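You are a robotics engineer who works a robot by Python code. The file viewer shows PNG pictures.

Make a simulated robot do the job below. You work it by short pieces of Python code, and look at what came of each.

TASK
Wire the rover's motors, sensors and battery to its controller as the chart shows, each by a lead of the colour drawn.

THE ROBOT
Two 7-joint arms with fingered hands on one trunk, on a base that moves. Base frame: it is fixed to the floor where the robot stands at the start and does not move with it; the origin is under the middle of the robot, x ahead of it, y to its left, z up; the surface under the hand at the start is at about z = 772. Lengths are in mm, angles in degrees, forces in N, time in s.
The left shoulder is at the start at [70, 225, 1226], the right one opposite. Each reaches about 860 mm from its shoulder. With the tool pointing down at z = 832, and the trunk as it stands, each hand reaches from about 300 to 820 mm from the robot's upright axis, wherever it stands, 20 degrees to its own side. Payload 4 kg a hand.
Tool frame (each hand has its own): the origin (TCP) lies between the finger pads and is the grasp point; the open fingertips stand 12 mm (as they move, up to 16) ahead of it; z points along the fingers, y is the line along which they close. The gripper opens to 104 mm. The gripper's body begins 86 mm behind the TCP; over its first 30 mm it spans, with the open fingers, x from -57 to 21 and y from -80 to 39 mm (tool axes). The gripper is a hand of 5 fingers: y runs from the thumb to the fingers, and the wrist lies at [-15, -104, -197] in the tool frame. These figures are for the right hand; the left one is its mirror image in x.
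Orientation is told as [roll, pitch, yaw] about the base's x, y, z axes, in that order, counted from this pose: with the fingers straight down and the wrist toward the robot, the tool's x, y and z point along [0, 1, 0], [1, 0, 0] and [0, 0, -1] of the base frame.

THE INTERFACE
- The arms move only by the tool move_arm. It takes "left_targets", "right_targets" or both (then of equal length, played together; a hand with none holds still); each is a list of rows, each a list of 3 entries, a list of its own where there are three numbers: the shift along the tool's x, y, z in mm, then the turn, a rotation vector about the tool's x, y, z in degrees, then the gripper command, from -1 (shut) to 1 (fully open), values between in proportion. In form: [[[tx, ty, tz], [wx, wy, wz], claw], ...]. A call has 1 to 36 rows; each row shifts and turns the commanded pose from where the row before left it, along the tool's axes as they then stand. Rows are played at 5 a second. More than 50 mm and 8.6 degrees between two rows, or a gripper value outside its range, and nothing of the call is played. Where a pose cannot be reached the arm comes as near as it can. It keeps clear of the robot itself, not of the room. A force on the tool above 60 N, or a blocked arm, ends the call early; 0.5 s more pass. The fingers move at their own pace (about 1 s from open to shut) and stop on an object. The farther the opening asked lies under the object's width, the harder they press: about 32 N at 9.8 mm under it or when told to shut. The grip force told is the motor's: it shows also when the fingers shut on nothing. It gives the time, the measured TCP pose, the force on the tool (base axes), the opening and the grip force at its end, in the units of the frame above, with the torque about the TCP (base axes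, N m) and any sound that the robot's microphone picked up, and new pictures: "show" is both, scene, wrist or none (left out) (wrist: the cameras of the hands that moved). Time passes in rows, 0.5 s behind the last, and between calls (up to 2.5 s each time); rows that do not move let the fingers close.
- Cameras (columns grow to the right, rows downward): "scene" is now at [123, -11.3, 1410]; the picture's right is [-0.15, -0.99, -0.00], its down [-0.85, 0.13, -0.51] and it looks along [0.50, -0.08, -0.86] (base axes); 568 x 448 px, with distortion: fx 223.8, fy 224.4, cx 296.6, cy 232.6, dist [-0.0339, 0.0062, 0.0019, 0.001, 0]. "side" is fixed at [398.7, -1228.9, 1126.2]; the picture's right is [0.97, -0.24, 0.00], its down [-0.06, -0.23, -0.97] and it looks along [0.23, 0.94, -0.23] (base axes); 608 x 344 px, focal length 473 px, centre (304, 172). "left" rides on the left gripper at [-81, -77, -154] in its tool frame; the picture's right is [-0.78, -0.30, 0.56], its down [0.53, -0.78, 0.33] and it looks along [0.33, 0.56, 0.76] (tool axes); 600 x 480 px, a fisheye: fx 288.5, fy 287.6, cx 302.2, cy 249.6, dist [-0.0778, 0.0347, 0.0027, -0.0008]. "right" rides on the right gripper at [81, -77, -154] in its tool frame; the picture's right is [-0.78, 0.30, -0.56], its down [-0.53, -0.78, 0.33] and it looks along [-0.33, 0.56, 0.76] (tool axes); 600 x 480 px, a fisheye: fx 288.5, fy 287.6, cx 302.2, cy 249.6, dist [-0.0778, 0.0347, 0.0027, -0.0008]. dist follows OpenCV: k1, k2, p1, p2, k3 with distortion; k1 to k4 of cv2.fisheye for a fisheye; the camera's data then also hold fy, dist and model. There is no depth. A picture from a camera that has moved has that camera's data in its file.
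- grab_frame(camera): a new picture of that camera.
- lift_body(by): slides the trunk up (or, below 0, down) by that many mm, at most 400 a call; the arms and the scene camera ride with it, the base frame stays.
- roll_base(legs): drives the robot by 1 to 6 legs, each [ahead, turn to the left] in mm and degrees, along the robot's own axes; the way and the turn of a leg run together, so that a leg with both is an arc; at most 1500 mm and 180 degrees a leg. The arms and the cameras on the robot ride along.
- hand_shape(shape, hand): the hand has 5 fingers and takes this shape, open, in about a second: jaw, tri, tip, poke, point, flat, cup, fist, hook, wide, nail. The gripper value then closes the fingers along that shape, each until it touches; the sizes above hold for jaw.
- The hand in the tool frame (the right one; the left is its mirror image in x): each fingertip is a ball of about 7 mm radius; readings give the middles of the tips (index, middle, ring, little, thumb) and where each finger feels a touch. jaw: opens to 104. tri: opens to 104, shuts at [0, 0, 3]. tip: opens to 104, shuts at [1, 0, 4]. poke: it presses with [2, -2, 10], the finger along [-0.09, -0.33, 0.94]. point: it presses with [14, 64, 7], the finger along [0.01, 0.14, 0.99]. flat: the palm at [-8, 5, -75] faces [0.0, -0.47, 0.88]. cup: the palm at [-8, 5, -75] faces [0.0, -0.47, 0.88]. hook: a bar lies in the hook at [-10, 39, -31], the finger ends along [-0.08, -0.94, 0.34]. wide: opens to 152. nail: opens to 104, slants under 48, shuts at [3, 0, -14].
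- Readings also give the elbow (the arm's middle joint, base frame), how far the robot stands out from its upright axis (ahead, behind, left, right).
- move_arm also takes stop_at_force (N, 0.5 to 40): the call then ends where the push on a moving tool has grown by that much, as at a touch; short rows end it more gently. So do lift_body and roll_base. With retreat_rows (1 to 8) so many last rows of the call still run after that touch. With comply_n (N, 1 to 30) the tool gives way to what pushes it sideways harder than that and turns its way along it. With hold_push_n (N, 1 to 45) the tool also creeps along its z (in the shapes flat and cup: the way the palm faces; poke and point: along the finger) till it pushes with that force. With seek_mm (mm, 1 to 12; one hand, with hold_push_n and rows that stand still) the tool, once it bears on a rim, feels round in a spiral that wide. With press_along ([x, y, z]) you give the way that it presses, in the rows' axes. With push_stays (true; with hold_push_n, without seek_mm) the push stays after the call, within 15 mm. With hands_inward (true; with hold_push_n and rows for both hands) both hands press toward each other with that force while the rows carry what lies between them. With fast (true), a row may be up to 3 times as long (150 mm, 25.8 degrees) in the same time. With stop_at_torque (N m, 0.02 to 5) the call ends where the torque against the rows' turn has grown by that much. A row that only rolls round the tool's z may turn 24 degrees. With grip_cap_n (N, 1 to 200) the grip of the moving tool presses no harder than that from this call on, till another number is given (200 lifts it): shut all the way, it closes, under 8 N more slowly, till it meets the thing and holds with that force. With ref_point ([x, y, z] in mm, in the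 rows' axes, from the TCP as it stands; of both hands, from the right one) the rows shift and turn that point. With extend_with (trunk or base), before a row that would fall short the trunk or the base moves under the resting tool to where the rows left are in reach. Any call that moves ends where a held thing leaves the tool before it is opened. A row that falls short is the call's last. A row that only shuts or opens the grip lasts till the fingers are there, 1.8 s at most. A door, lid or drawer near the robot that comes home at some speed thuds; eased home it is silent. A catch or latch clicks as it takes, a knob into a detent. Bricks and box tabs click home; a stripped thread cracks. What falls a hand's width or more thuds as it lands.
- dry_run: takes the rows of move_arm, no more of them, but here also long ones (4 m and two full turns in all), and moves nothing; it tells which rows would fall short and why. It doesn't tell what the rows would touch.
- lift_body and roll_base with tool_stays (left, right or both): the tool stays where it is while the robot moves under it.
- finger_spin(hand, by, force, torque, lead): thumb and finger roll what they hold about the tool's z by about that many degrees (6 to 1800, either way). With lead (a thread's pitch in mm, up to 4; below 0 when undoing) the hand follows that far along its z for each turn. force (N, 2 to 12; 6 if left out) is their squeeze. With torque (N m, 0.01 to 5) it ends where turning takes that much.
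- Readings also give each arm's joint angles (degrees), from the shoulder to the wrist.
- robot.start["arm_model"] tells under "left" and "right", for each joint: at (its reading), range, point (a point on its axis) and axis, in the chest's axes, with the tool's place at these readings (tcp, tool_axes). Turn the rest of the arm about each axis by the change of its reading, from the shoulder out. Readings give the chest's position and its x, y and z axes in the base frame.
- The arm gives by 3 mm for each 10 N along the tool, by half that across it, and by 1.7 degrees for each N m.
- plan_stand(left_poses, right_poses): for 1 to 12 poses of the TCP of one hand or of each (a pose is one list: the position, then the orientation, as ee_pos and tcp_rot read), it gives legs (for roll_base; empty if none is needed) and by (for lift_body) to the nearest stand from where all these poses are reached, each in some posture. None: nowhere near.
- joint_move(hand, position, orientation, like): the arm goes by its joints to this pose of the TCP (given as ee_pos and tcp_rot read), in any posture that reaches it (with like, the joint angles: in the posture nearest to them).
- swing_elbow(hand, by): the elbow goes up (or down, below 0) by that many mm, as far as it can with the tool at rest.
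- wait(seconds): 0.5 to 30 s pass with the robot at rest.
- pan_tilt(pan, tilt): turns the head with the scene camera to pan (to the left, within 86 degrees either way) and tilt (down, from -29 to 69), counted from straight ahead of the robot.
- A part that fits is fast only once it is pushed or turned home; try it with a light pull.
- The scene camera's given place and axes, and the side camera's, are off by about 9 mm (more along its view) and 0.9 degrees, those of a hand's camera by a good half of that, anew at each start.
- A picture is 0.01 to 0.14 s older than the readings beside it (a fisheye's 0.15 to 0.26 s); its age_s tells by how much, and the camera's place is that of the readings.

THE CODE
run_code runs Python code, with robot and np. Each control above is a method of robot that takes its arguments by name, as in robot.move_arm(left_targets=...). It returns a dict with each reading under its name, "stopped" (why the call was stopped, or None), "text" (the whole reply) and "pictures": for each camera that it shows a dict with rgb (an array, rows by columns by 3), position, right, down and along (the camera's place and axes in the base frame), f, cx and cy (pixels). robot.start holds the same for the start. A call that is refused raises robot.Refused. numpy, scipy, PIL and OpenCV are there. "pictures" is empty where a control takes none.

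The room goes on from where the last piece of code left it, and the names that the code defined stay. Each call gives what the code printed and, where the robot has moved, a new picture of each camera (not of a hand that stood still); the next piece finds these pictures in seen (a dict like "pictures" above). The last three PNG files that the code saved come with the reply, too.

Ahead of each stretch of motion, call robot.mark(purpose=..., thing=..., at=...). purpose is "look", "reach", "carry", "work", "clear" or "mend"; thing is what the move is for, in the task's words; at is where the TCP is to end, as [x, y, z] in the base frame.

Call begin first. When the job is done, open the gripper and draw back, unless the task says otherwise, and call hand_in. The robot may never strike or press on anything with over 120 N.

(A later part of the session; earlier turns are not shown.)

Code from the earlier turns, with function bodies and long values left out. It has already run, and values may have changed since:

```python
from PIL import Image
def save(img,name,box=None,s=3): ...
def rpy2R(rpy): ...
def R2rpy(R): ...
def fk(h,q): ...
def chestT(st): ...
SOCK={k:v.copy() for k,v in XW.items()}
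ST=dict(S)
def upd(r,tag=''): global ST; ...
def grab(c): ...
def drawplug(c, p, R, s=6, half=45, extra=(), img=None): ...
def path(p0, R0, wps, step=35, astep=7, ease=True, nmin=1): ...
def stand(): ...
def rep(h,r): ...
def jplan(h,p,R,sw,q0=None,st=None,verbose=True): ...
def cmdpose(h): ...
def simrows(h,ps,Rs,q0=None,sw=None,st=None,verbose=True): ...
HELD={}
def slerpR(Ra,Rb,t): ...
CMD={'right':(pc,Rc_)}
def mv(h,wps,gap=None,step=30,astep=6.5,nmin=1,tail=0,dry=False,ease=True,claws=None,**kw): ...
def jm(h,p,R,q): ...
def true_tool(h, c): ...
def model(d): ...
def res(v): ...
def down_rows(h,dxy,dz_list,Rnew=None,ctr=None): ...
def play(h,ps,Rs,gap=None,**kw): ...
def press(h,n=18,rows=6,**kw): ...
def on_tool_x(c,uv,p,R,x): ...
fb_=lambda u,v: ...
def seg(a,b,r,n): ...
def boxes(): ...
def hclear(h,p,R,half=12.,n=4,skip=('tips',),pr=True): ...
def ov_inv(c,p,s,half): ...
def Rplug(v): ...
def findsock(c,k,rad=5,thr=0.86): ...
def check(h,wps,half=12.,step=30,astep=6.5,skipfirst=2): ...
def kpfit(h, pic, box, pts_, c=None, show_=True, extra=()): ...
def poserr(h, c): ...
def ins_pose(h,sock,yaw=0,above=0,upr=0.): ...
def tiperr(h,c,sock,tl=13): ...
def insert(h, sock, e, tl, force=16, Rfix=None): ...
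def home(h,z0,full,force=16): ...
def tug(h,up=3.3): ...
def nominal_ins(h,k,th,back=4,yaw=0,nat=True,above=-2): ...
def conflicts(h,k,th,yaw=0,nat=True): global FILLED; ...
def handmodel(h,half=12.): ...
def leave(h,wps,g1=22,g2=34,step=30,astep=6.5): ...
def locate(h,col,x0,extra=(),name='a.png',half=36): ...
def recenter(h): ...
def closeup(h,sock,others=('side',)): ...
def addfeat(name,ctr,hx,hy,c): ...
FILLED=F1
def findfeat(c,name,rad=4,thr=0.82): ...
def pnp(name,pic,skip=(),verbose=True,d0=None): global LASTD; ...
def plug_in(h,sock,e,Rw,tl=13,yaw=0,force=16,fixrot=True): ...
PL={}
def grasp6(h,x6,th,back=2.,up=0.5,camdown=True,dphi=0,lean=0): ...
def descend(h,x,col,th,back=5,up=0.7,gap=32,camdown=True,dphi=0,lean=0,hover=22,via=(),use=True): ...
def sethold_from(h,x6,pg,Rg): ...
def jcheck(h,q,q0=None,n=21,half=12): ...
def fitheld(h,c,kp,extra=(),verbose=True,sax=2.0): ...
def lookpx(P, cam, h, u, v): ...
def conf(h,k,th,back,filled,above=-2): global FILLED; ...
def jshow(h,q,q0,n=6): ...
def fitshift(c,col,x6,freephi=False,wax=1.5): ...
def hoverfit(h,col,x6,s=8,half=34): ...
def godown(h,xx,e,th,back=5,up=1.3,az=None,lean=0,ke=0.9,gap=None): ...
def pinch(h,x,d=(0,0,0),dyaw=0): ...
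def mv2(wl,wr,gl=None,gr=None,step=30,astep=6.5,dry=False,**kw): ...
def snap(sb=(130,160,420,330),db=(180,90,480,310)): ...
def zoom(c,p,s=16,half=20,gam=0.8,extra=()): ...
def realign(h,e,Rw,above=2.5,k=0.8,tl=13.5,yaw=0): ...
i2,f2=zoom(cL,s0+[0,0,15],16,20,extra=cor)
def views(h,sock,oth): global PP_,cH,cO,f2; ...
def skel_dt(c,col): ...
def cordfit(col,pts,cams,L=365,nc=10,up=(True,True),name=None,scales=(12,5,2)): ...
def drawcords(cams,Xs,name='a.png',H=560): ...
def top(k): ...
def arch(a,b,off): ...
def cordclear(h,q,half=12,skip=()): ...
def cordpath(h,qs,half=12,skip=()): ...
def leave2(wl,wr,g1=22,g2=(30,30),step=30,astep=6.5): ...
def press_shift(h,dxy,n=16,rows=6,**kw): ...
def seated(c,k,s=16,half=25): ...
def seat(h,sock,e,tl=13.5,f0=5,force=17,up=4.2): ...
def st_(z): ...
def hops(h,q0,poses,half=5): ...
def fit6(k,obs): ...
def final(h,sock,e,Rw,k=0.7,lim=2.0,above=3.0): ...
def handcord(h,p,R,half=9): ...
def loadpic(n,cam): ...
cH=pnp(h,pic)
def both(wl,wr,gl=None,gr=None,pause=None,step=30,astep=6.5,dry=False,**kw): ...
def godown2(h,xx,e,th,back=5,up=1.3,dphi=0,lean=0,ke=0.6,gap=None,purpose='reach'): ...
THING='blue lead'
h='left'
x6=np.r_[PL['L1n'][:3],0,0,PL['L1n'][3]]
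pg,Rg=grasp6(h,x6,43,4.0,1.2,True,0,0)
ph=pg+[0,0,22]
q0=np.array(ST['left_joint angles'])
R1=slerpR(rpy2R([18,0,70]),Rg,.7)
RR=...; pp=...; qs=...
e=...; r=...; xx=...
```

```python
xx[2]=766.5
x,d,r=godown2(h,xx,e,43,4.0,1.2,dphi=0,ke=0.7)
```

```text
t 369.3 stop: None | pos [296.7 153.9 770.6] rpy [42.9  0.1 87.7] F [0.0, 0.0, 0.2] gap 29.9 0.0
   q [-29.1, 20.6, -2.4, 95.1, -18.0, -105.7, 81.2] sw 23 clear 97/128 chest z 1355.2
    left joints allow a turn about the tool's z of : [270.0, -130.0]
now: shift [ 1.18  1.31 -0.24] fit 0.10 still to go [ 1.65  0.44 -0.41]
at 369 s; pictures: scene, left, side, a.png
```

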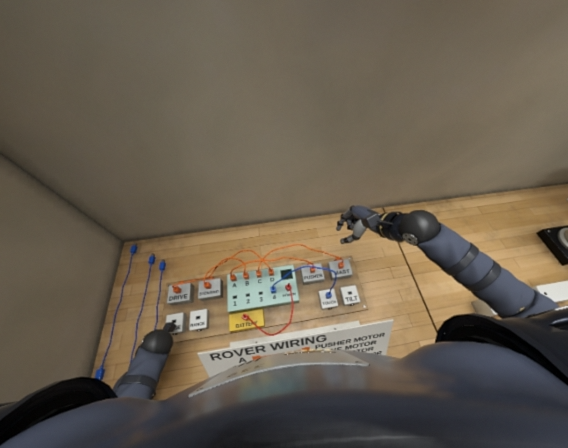

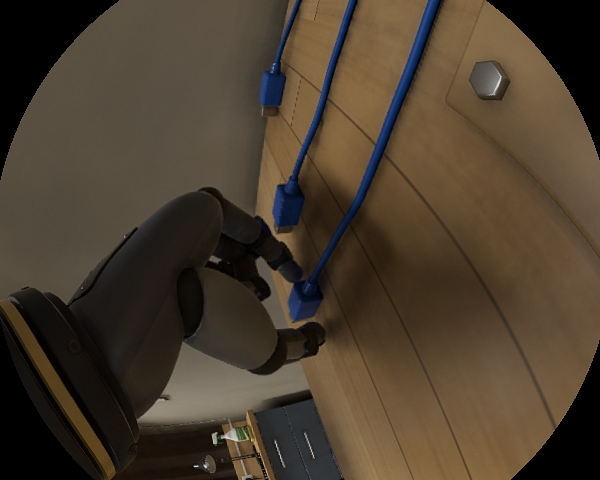

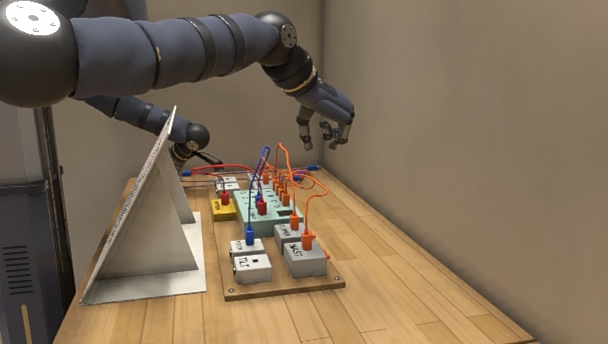

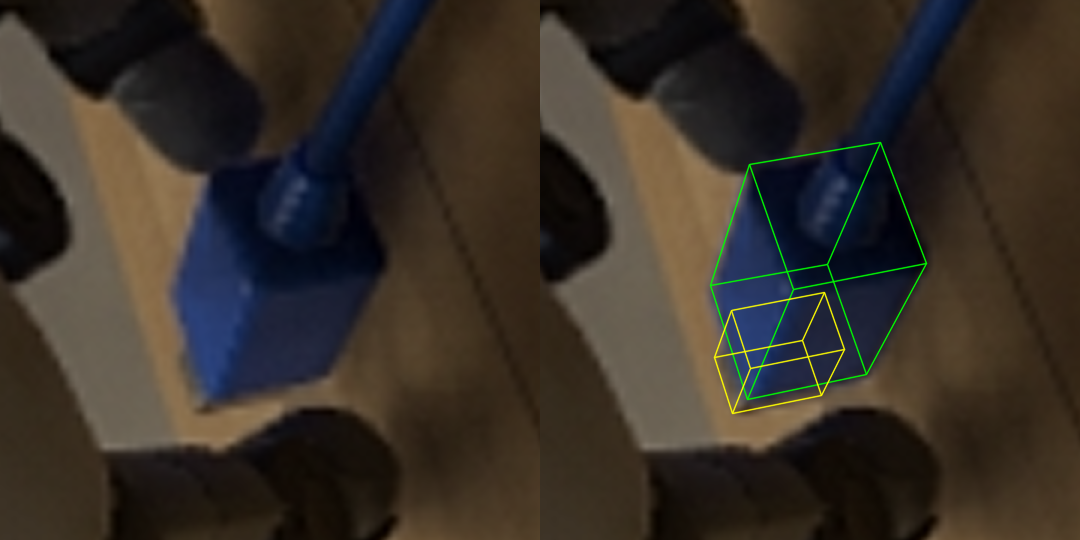

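```python
r=pinch(h,x,(1.0,0.3,-0.2))
p0,R0=CMD[h]; pi_,Ri=ins_pose(h,'RANGE',0,23); print(pi_,R2rpy(Ri))
wl=[(p0+[6,0,35],R0),(np.array([360,115,865.]),rpy2R([20,0,62])),(np.array([440,45,880.]),rpy2R([-8,0,24])),(np.array([480,5,868.]),rpy2R([-36,0,4])),(pi_,Ri)]
o=check(h,wl,8)
for a in o[::2]: print(a[0].round(),round(a[2]),np.round(a[3]))
```

```text
t 370.3 stop: None | pos [298.8 153.9 770.7] rpy [42.9 -0.1 87.8] F [0.6, 0.2, 0.4] gap 8.2 6.1
   q [-28.9, 20.7, -2.4, 95.0, -17.9, -105.7, 81.1] sw 23 clear 98/127 chest z 1355.2
    left_touch : [[-0.7, 9.3, 5.8], None, None, None, [-0.3, -7.2, 4.4]]
    left joints allow a turn about the tool's z of : [270.0, -130.0]
   tips [-0.8, 13.7, 4.5] [-0.2, -14.2, 4.0]
[ 1.77 -0.25  7.64] [0.73 0.   0.68]
[494.03  -1.7  843.83] [-47.09   0.04   0.04]
n 22 ok True end [-30.  63. -28.  97.   1.  19.  92.] sw 77 clear min [29. 29.] end [134.  32.] maxstep 10.0 min|j6| 5.0
every row is in reach
hand min (('little', 'EDGEbox'), np.float64(34.232867593059495)) row 21 of 22
other arm 404
[ -30.   21.   -2.   98.  -18. -108.   80.] 23 [ 99. 126.]
[ -36.   24.   -1.  112.  -18. -108.   78.] 27 [ 89. 132.]
[ -41.   26.   -3.  122.  -20. -102.   79.] 30 [ 64. 147.]
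[-46.  29.  -5. 128. -23. -92.  81.] 33 [ 54. 162.]
[-50.  33.  -4. 132. -20. -81.  81.] 38 [ 52. 141.]
[-54.  38.  -3. 133. -18. -69.  81.] 44 [ 35. 119.]
[-57.  42.  -2. 133. -16. -55.  81.] 51 [29. 98.]
[-58.  48.  -0. 130. -13. -39.  83.] 58 [40. 75.]
[-57.  55.  -1. 124.  -6. -22.  85.] 65 [63. 52.]
[-51.  61.  -7. 115.  -1.  -5.  86.] 72 [90. 34.]
[-35.  64. -23. 101.   2.  15.  90.] 77 [124.  29.]
at 370 s; pictures: scene, left, side
```

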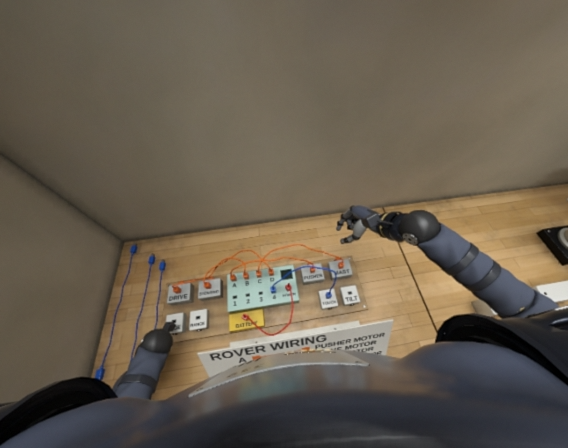

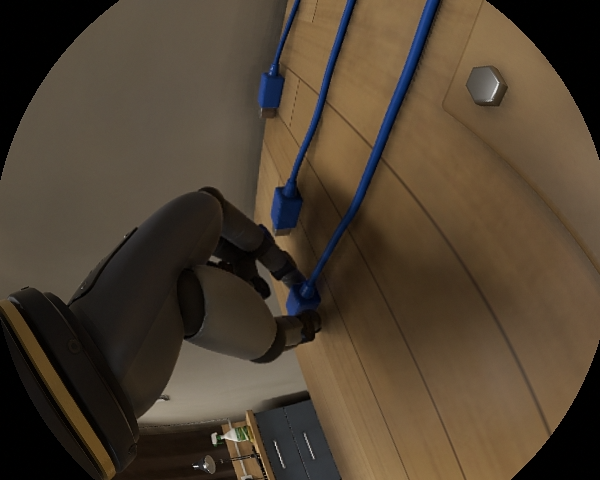

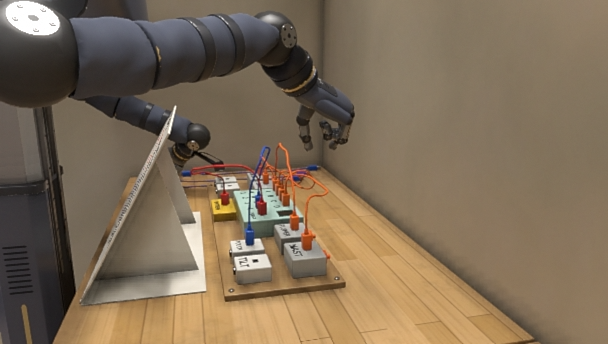

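```python
wl=[(p0+[6,0,35],R0),(np.array([360,125,865.]),rpy2R([20,0,62])),(np.array([425,85,885.]),rpy2R([3,0,36]))]
o=check(h,wl,8)
W=[(np.array([476,20,878.]),rpy2R([-28,0,6]),30),(pi_,Ri,28)]
qs=hops(h,o[-1][0],W,8)
qs2=hops(h,o[-1][0],[(pi_+[0,0,8],Ri,28)],8)
```

```text
n 13 ok True end [-55.  41.  -1. 133. -17. -63.  79.] sw 48 clear min [ 43. 105.] end [ 43. 105.] maxstep 6.0 min|j6| 63.0
every row is in reach
hand min (('cam', 'chart'), np.float64(50.01032610272128)) row 12 of 13
other arm 404
[-49.  27.  17. 118.  64. -36.  -5.] clear [ 40. 105.] tcp [[425, 85, 885], [414, 65, 862], [414, 44, 851], [425, 25, 852], [447, 16, 862], [476, 20, 878]]
hand min ('tips', 'RANGEbox') 44 at 0.65 other arm 411
  cords: B 89(middle@10), D 111(tips@10), POW 164(tips@8), A 174(tips@10)
[-37.  28.  12.  97. 100. -46. -33.] clear [ 89. 126.] tcp [[476, 20, 878], [476, 15, 866], [478, 9, 856], [481, 5, 850], [487, 1, 846], [494, -2, 844]]
hand min ('tips', 'RANGEbox') 34 at 1.0 other arm 411
  cords: B 59(ring@10), D 80(index@10), A 144(tips@10), POW 144(tips@10)
[-37.  28.  13.  98. -81.  46. 149.] clear [ 43. 105.] tcp [[425, 85, 885], [509, 86, 901], [557, 68, 918], [567, 39, 916], [544, 12, 890], [494, -2, 852]]
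hand min ('tips', 'RANGEbox') 42 at 1.0 other arm 412
  cords: B 47(ring@9), D 63(tips@9), A 134(tips@9), POW 145(tips@10)
at 370 s; pictures: scene, side
```

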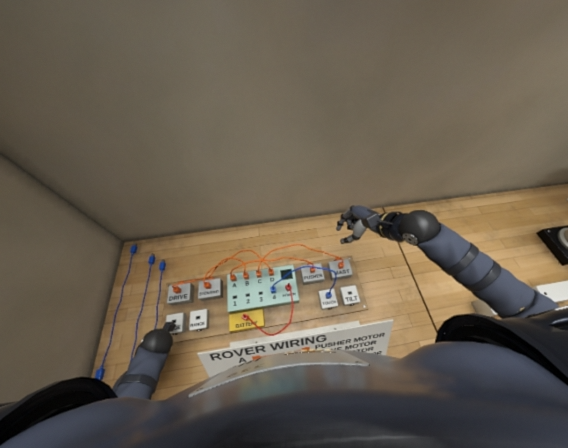

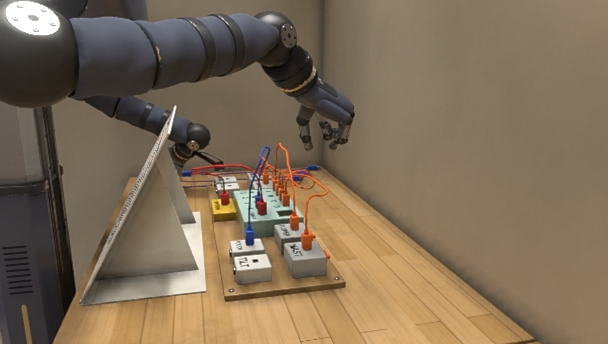

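```python
robot.mark(purpose='carry',thing=THING,at=pi_.tolist())
r=mv(h,wl,step=28)
for p_,R_,sw in W:
    if r['stopped']: break
    q=jplan(h,p_,R_,sw,verbose=False)[0]; r=jm(h,p_,R_,q)
grab(h); views('left','RANGE','right')
```

```text
t 373.5 stop: None | pos [425.5  84.5 883.4] rpy [ 3.   0.1 36.3] F [-0.5, 0.5, 0.0] gap 13.2 5.7
   q [-54.8, 40.2, -0.9, 133.0, -16.7, -63.4, 79.1] sw 47 clear 43/107 chest z 1355.8
    left_touch : [[-1.0, 7.9, 4.3], None, None, None, [0.6, -7.4, 2.8]]
    left joints allow a turn about the tool's z of : [30.0, -90.0]
t 376.2 stop: None | pos [477.6  20.2 876.8] rpy [-28.   -0.1   6. ] F [1.2, 0.2, -0.6] gap 12.5 5.3
   q [-48.9, 27.7, 16.4, 117.8, 64.1, -35.1, -4.4] sw 31 clear 88/161 chest z 1357.0
    left_touch : [[-1.6, 8.1, 3.6], None, None, None, [-0.4, -7.3, 3.0]]
t 377.7 stop: None | pos [495.3  -1.7 844.7] rpy [-47.2   0.1   0.1] F [0.8, -1.2, -0.8] gap 12.9 5.5
   q [-36.3, 27.2, 13.0, 96.9, 98.8, -46.8, -31.9] sw 27 clear 133/127 chest z 1354.4
    left_touch : [[0.2, 8.3, 3.8], None, None, None, [0.7, -7.8, 2.4]]
pnp left 16 ['1', '2', '3'] [-0.2  -0.14  0.44 -0.2   0.22  0.08] res med 0.10 max 0.55
pnp right 24 ['1', '2', 'RANGE', 'TILT'] [-1.57 -0.22  0.53  0.12  0.22  0.1 ] res med 0.04 max 0.33
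[-1.4, 13.5, 3.9] [0.5, -14.3, 2.6]
at 378 s; pictures: scene, left, side, a.png
```

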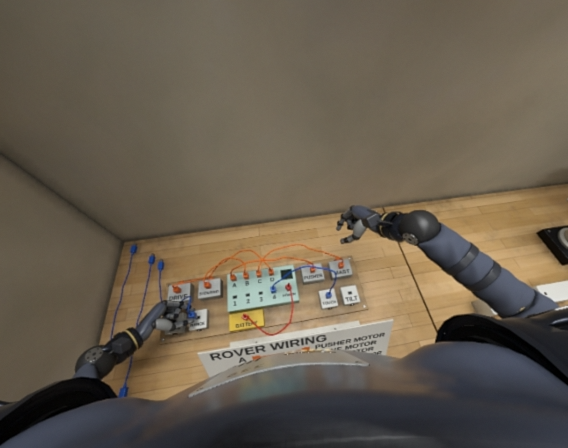

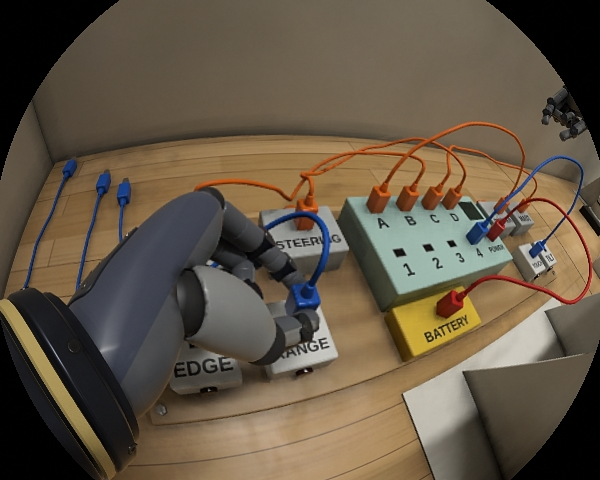

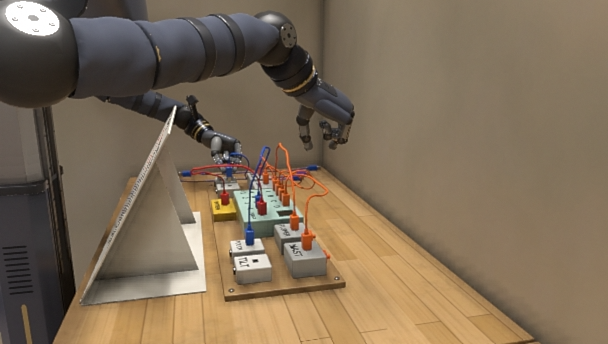

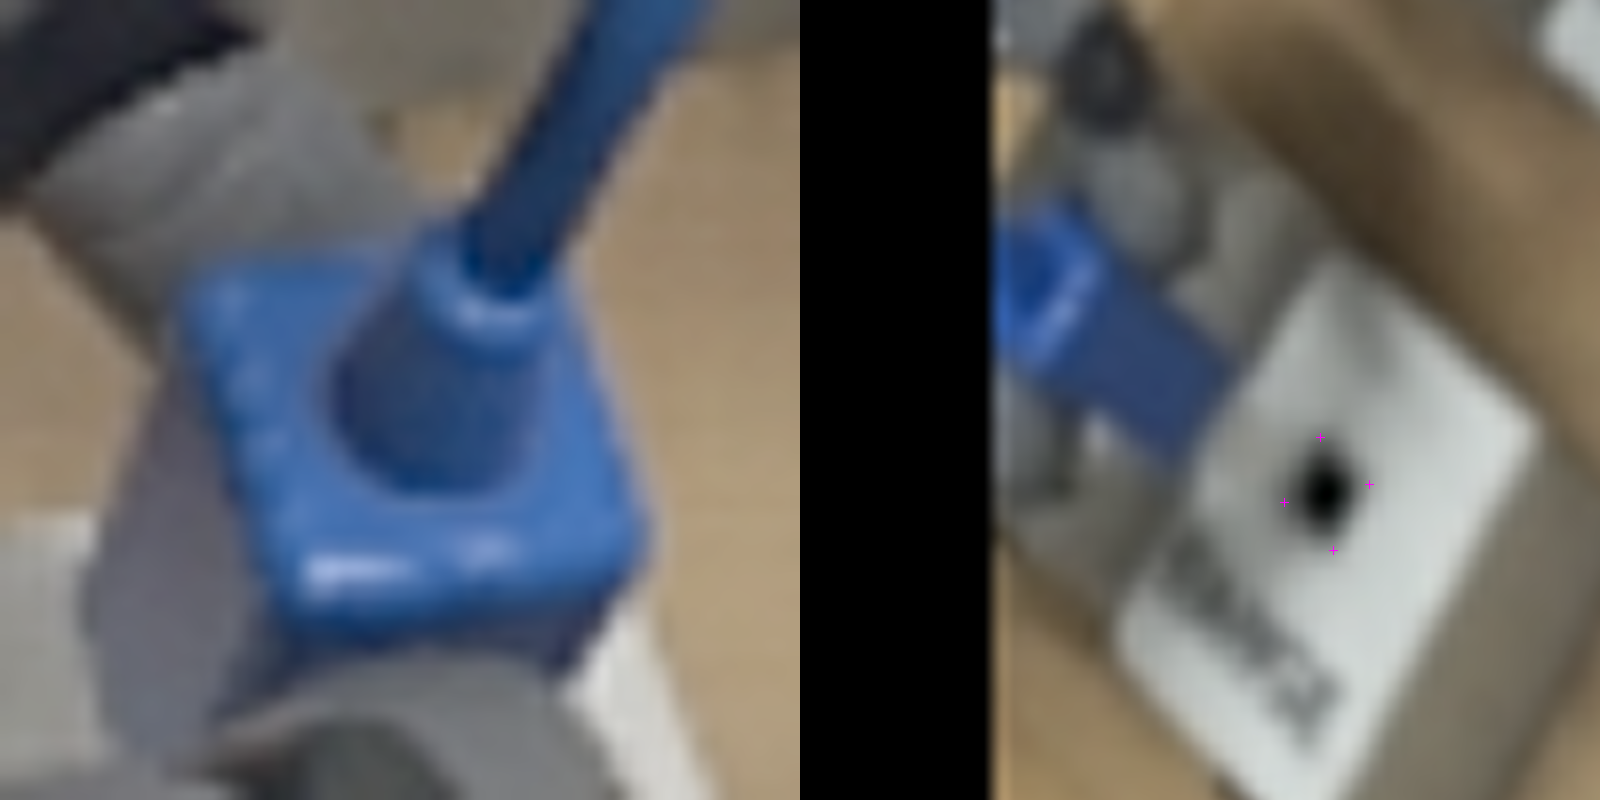

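```python
for i in range(2):
    kpfit('left',PP_['left'],(280,268),[(175,272),(560,235),(657,555),(292,637),(440,400),(495,285),(76,610)],c=cH,extra=[(cO,f2(240,375),(-13.5,-7.5,7.3),.7),(cO,f2(312,255),(-13.5,7.5,7.3),.7),(cO,f2(448,365),(13.5,7.5,7.3),.7),(cO,f2(378,480),(13.5,-7.5,7.3),.7)])
e,Rw=tiperr('left',cH,'RANGE',13.5)
pt,Rt=true_tool(h,cH); pw=pt+Rt@HELD[h][0]; cS=pnp('scene',grab('scene'))
Image.fromarray(np.hstack([drawplug(c_,pw,Rw,20,18,extra=[SOCK['RANGE']+[a*4.5,b*6.5,0] for a in(-1,1) for b in(-1,1)])[1] for c_ in(cO,cS)])).save('b.png')
p_,R_=ins_pose(h,'RANGE',0,0); print(R2rpy(R_)); hclear(h,p_-[0,0,2],R_,8)
```

```text
held change [-0.23 -1.16 -2.06  1.11  1.68  0.03] res [ 2.1  0.7 -1.2 -0.2  0.2  0.3  0.9 -2.1 -1.5  2.  -0.3 -0.5 -0.1 -1.1 -0.4 -0.3 -0.6  0.1  0.4  0.4  0.8  0.1]
held [ 3.   -1.4   5.97] [0.75 0.   0.66] [-0.01  1.    0.01]
held change [-0.15 -0.14 -0.1   0.02  0.11 -0.16] res [ 2.1  0.8 -1.2 -0.1  0.2  0.4  0.9 -2.1 -1.5  2.  -0.3 -0.5 -0.2 -0.9 -0.5 -0.3 -0.7  0.1  0.2  0.4  0.6  0.1]
held [ 2.95 -1.54  5.79] [ 0.75 -0.    0.66] [-0.01  1.    0.02]
tip-socket [-0.57  2.43 10.32] axis [-0.01  0.03 -1.  ] yaw -1.3
pnp scene 5 ['1', '2', '3', 'RANGE', 'TILT'] [ 0.36 -0.3  -0.75 -0.01 -0.03  0.02] res med 0.05 max 0.19
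[-48.89  -0.06   1.17]
little/EDGEbox 7, ring/EDGEbox 11, thumb/RANGEbox 13, index/RANGEbox 16
at 378 s; pictures: k.png, b.png
```

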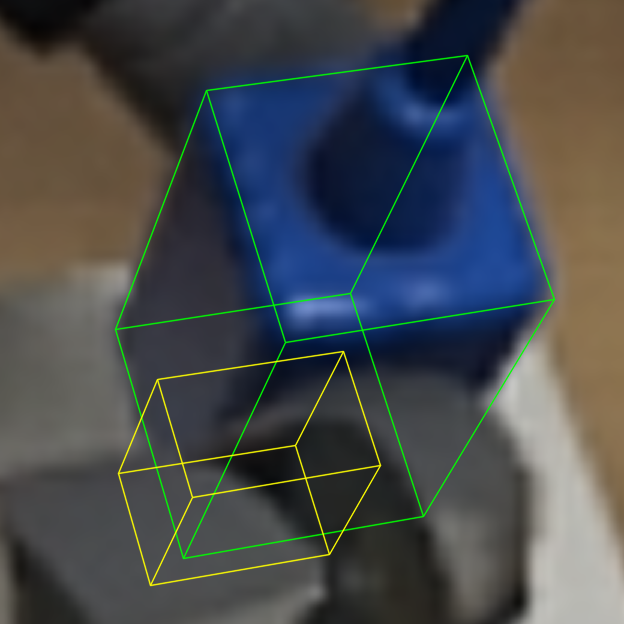

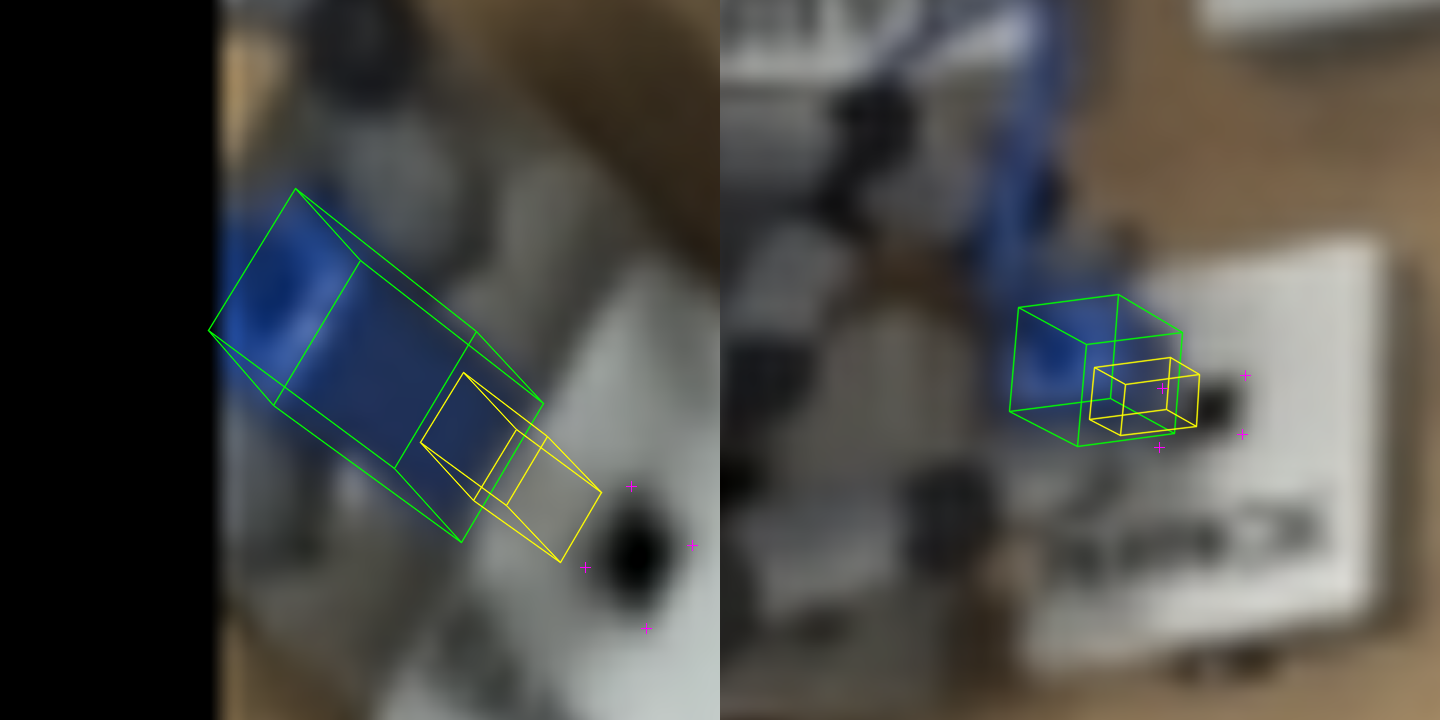

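```python
ok=final('left','RANGE',e,Rw,k=0.6,above=3.0); print(ok,FILLED)
```

```text
t 378.7 stop: None | pos [495.9  -4.9 835.1] rpy [-48.   -0.1   1. ] F [-0.4, -0.5, 0.0] gap 10.9 5.5
   q [-35.4, 25.7, 12.9, 94.8, 99.8, -46.9, -33.9] sw 25 clear 133/129 chest z 1354.3
    left_touch : [[0.1, 7.9, 4.0], None, None, None, [-0.3, -7.9, 3.0]]
    left joints allow a turn about the tool's z of : [150.0, -180.0]
   tips moved [[0.0, 0.0, 0.0], [0.0, 0.0, 0.0]]
pnp left 16 ['1', '2', '3'] [-0.46 -2.22 -1.31 -0.09  0.14 -0.  ] res med 0.09 max 0.24
tip-socket [ 1.38 -0.56  3.45] axis [-0.    0.01 -1.  ] yaw -0.2
t 381.0 stop: stopped in row 9 (left hand): the force on the tool changed by as much as was asked; the commanded pose now lies on the row's line, as far along as the tool got | pos [496.8  -3.2 823.2] rpy [-48.   -0.1   1.1] F [-0.3, -0.4, 0.3] gap 12.5 12.0
   q [-34.2, 24.9, 12.6, 92.2, 100.3, -47.4, -36.2] sw 24 clear 135/128 chest z 1354.3
    left_touch : [[-2.6, 8.5, 4.3], None, None, None, [-1.2, -8.1, 3.2]]
    left joints allow a turn about the tool's z of : [140.0, -190.0]
    stopped in row 9 (left hand) : the force on the tool changed by as much as was asked; the commanded pose now lies on the row's line, as far along as the tool got
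   tip in 8.5 of 13.5
t 382.7 stop: None | pos [495.6  -2.9 815.7] rpy [-48.2  -0.4   1. ] F [-2.9, 3.0, 15.2] gap 10.8 32.0
   q [-33.0, 24.2, 12.5, 89.8, 101.1, -48.2, -38.3] sw 23 clear 138/127 chest z 1354.0
    left_mean force : [-1.55, 1.1, 10.25]
    left_touch : [[-1.1, 7.4, 3.5], None, None, None, [-2.9, -8.1, 2.3]]
    right_mean force : [-0.02, 0.09, 0.1]
    left joints allow a turn about the tool's z of : [140.0, -20.0]
    heard : snap
   sank 7.5 cmd [493.85  -3.79 810.46]
   total 19.4 of 16.9
t 383.4 stop: None | pos [494.4  -5.  818.6] rpy [-48.   -0.1   1.1] F [-1.2, 1.4, -2.8] gap 10.2 32.1
   q [-33.8, 24.4, 12.4, 91.3, 100.2, -47.5, -36.9] sw 23 clear 134/129 chest z 1354.5
    left_touch : [[-0.7, 8.3, 2.9], None, None, None, [-0.1, -8.0, 0.6]]
    left joints allow a turn about the tool's z of : [140.0, -190.0]
True {'C', 'POW', 'RANGE', 'BAT', 'MAST', 'STEER', 'D', 'B', 'PUSH', 'A', '4', 'DRIVE', 'TOUCH'}
at 383 s; pictures: scene, left, side
```

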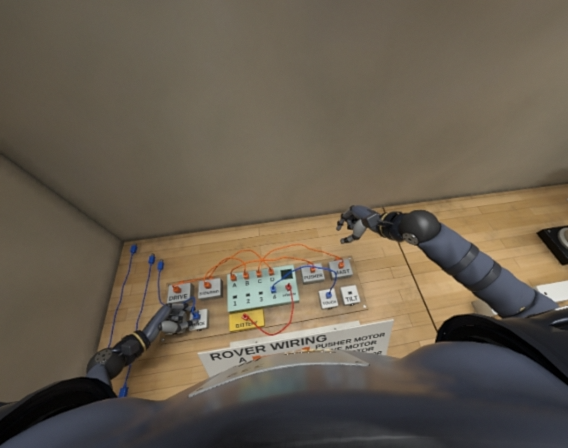

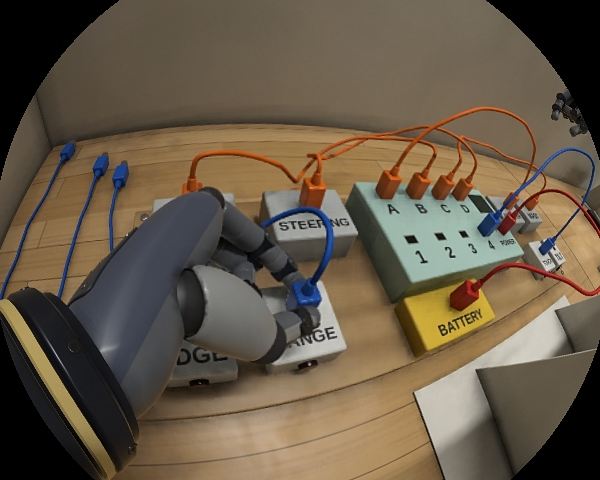

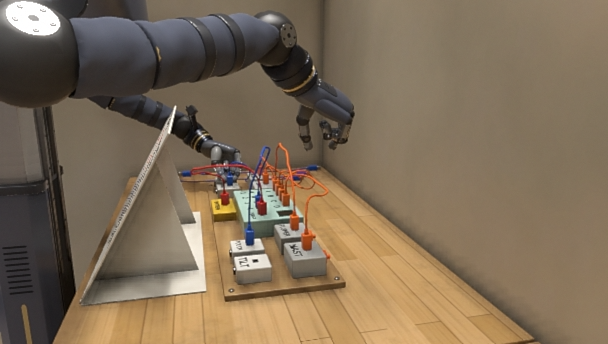

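```python
x6=np.r_[PL['L2n'][:3],0,0,PL['L2n'][3]]; pg,Rg=grasp6(h,x6,44,4.0,1.2,True,0,0); ph=pg+[0,0,22]; p0,R0=CMD[h]; print(ph,R2rpy(Rg)); hclear(h,pg,Rg,15)
wps=[(np.array([493,17,843.]),R0),(np.array([455,70,875.]),rpy2R([-22,0,16])),(np.array([385,160,870.]),rpy2R([15,0,60])),(ph+[6,-3,22],slerpR(rpy2R([15,0,60]),Rg,.88)),(ph,Rg)]
o=check(h,wps,15)
for a in o[::2]: print(a[0].round(),round(a[2]),np.round(a[3]))
Rc_,tc_=chestT(stand()); print('elbow',[ (Rc_@fk(h,a[0])[2][3]+tc_).round() for a in o[::5]])
```

```text
[328.25 211.16 794.45] [44.    0.   86.34]
thumb/table 7, index/table 9, cam/EDGEbox 23, bracket/EDGEbox 29
n 22 ok True end [-15.  -6.  35.  93. -51. -86.  44.] sw -23 clear min [48. 71.] end [48. 71.] maxstep 13.0 min|j6| 31.0
every row is in reach
hand min (('thumb', 'table'), np.float64(28.53151203364382)) row 21 of 22
other arm 367
[-35.  26.  14.  93. 101. -49. -35.] 25 [145. 117.]
[-43.  30.  17. 104.  93. -40. -24.] 31 [140. 115.]
[-52.  29.  20. 115.  70. -31.  -5.] 34 [117. 137.]
[-53.  19.  24. 122.  46. -36.   9.] 24 [ 98. 157.]
[-50.   9.  27. 126.  27. -46.  17.] 12 [ 89. 144.]
[-46.   1.  29. 128.  11. -54.  23.] 1 [ 88. 133.]
[-41.  -6.  30. 129.  -5. -61.  27.] -8 [ 96. 124.]
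[-36. -11.  30. 127. -21. -66.  31.] -15 [ 92. 115.]
[-29. -11.  32. 122. -31. -74.  32.] -19 [ 77. 101.]
[-23.  -9.  34. 112. -41. -81.  35.] -21 [64. 84.]
[-16.  -7.  35.  98. -50. -85.  41.] -23 [51. 73.]
elbow [array([ 123.,   97., 1102.]), array([  47.,   94., 1165.]), array([  48.,  -38., 1113.]), array([ 111., -107., 1071.]), array([ 197.,  -81., 1034.])]
at 383 s; pictures: scene, side
```

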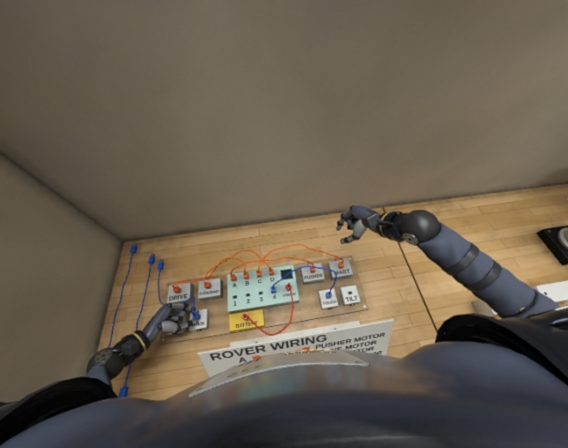

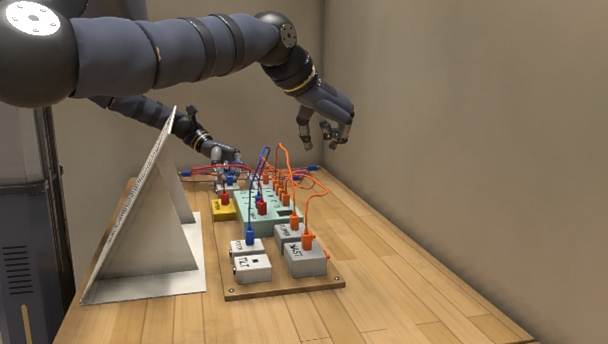

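```python
w1=[(np.array([493,17,843.]),R0),(np.array([458,70,885.]),rpy2R([-22,0,16]))]
o=check(h,w1,12); pp,RR=np.array([372,178,880.]),rpy2R([20,0,68]); qs=hops(h,o[-1][0],[(pp,RR,32)],14)
w2=[(ph+[6,-3,22],slerpR(RR,Rg,.85)),(ph,Rg)]
oo=simrows(h,*path(pp,RR,w2+[(pg,Rg)],30,6.5),q0=qs[-1])
```

```text
n 7 ok True end [-54.  24.  23. 121.  53. -34.   7.] sw 29 clear min [105. 108.] end [105. 153.] maxstep 14.0 min|j6| 32.0
every row is in reach
hand min (('thumb', 'RANGErelief'), np.float64(43.27229059944968)) row 2 of 7
other arm 409
[-46.  30.   9. 126. -13. -92.  76.] clear [ 89. 100.] tcp [[458, 70, 885], [432, 66, 862], [408, 80, 847], [389, 107, 844], [377, 142, 855], [372, 178, 880]]
hand min ('tips', 'EDGEbox') 45 at 0.3 other arm 409
  cords: B 109(tips@0), D 154(tips@0), POW 213(tips@1), A 226(tips@0)
n 7 ok True end [ -23.   26.   -0.   88.  -15. -103.   76.] sw 26 clear min [121.  71.] end [142.  71.] maxstep 8.0 min|j6| 94.0
at 383 s; pictures: scene, side
```

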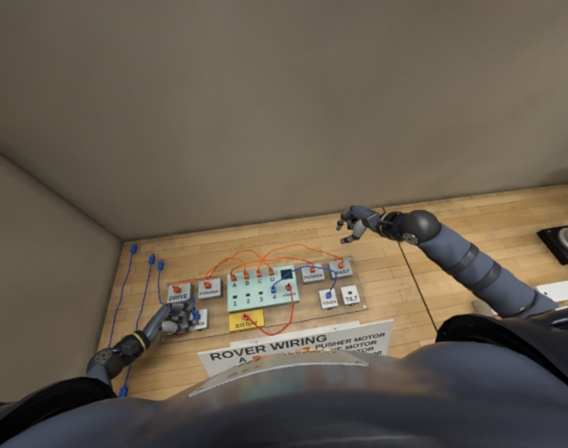

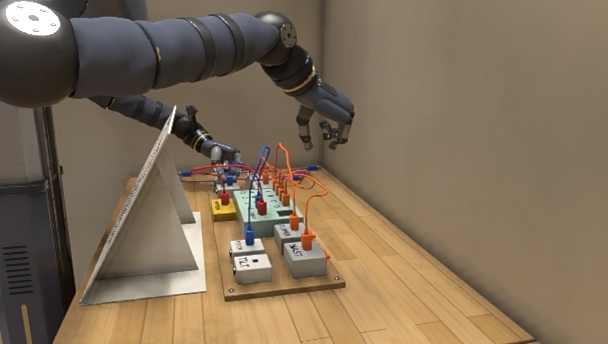

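```python
robot.mark(purpose='clear',thing=THING,at=w1[-1][0].tolist())
r=leave(h,w1,22,30,step=22)
save(grab('scene')['rgb'],'a.png',(90,220,270,400),5)
```

```text
t 386.3 stop: None | pos [459.6  69.4 882.5] rpy [-22.2  -0.6  15.8] F [0.2, 0.2, 0.5] gap 31.6 0.0
   q [-53.6, 21.8, 24.0, 120.8, 54.8, -34.7, 2.6] sw 27 clear 104/153 chest z 1354.8
    left joints allow a turn about the tool's z of : [10.0, -50.0]
at 386 s; pictures: scene, left, side, a.png
```

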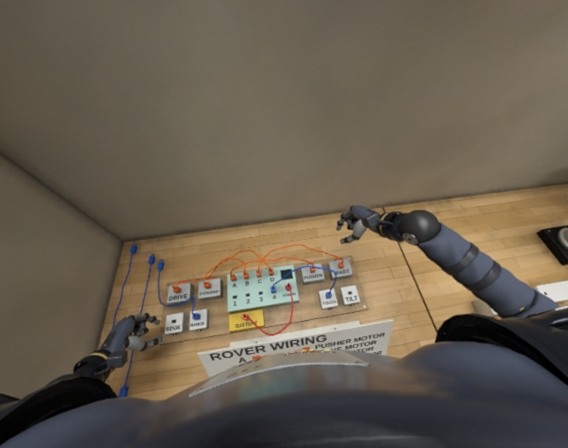

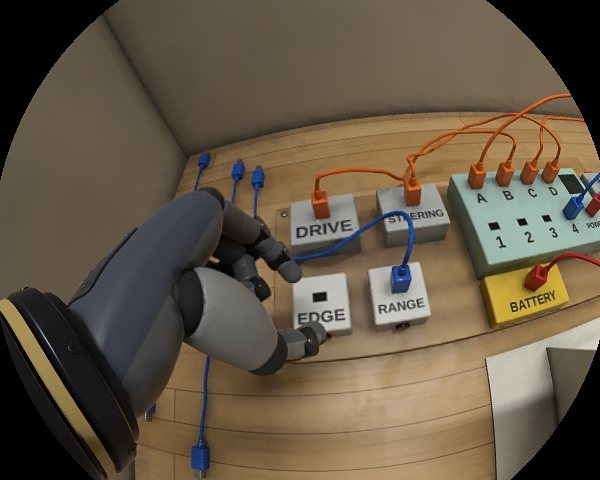

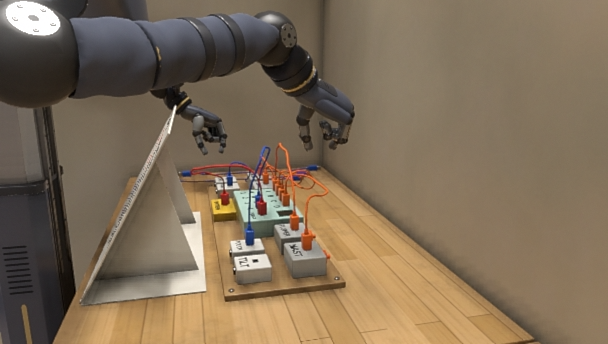

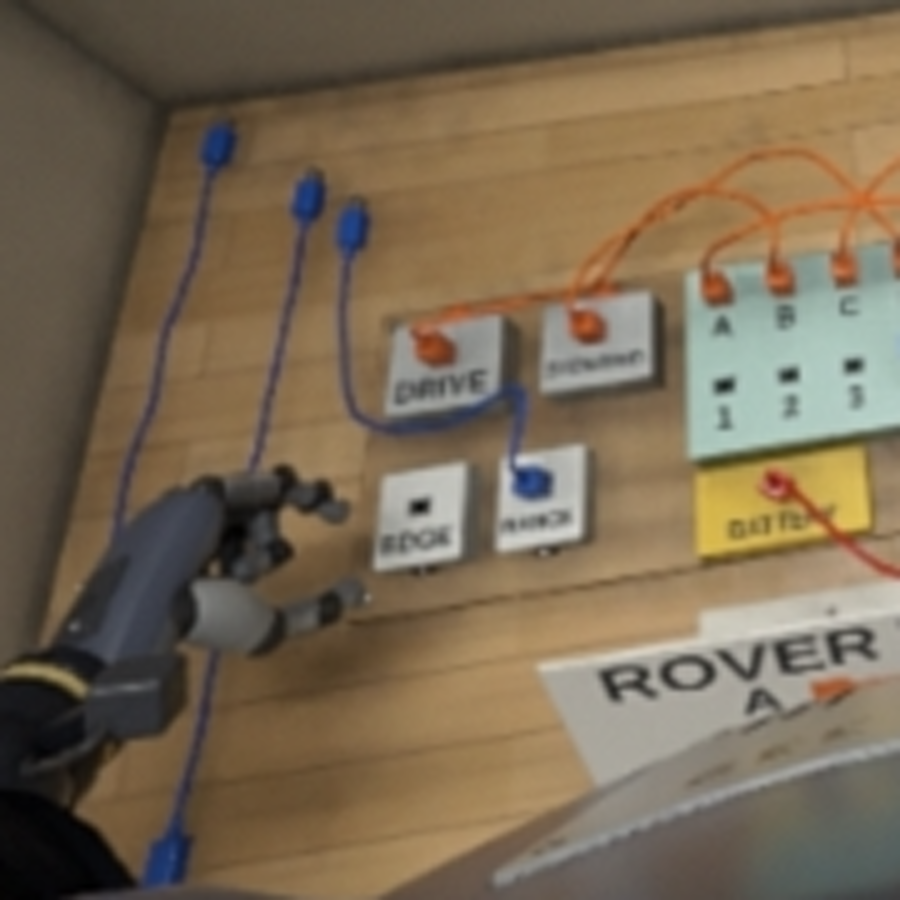

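```python
robot.mark(purpose='reach',thing=THING,at=ph.tolist())
q=jplan(h,pp,RR,32,verbose=False)[0]; r=jm(h,pp,RR,q)
if not r['stopped']:
    r=mv(h,w2,gap=30,grip_cap_n=12); grab(h)
    xx,e,c=hoverfit(h,'blue',x6); print(xx)
```

```text
t 388.5 stop: None | pos [372.  177.2 879.2] rpy [19.9 -0.2 67.9] F [0.3, 0.0, -1.0] gap 31.6 0.0
   q [-45.9, 29.7, 8.4, 126.2, -13.0, -91.5, 76.0] sw 32 clear 117/101 chest z 1354.4
t 390.2 stop: None | pos [331.5 212.6 796. ] rpy [44.2 -0.2 86.3] F [-0.1, 0.9, 0.1] gap 31.6 0.1
   q [-25.2, 26.7, 1.5, 93.2, -14.2, -106.2, 73.8] sw 26 clear 146/70 chest z 1353.2
    left joints allow a turn about the tool's z of : [250.0, -130.0]
seen shift [ 0.81 -1.09 -1.95  0.15] fit 0.05 servo err [3.25 1.41 1.59]
[322.92 210.47 766.65   0.     0.   176.48]
at 390 s; pictures: scene, left, side, a.png
```

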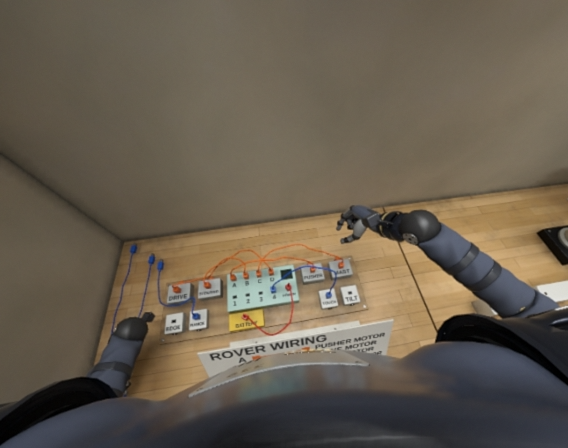

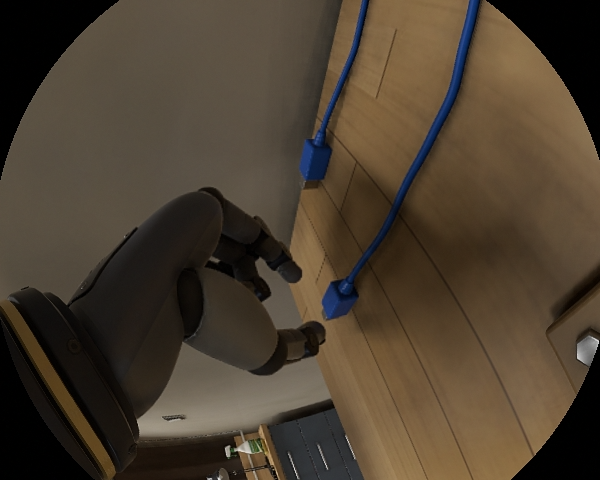

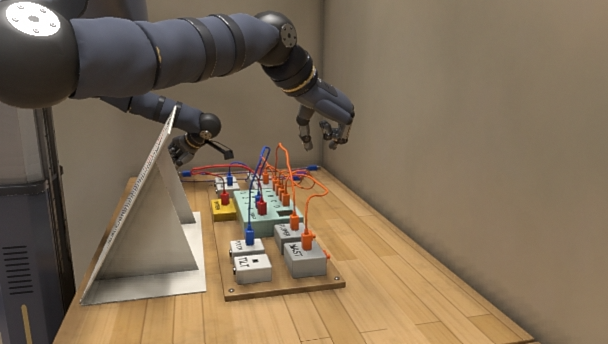

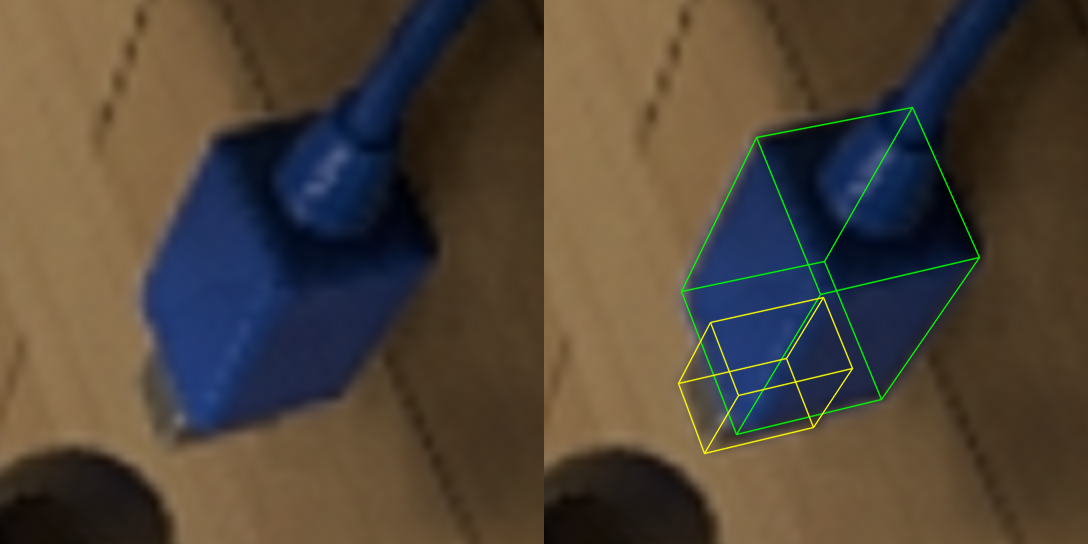

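```python
xx[2]=767.6
x,d,r=godown2(h,xx,e,44,4.0,1.2,dphi=0,ke=0.6)
```

```text
t 391.7 stop: None | pos [329.7 211.2 769.8] rpy [44.1 -0.2 86.2] F [0.3, 0.5, -0.2] gap 31.6 0.0
   q [-23.4, 25.3, 0.1, 87.9, -15.3, -102.7, 75.4] sw 25 clear 141/72 chest z 1353.1
    left joints allow a turn about the tool's z of : [210.0, -110.0]
now: shift [ 0.63  0.55 -1.65] fit 0.05 still to go [-0.01 -0.58 -0.01]
at 392 s; pictures: scene, left, side, a.png
```

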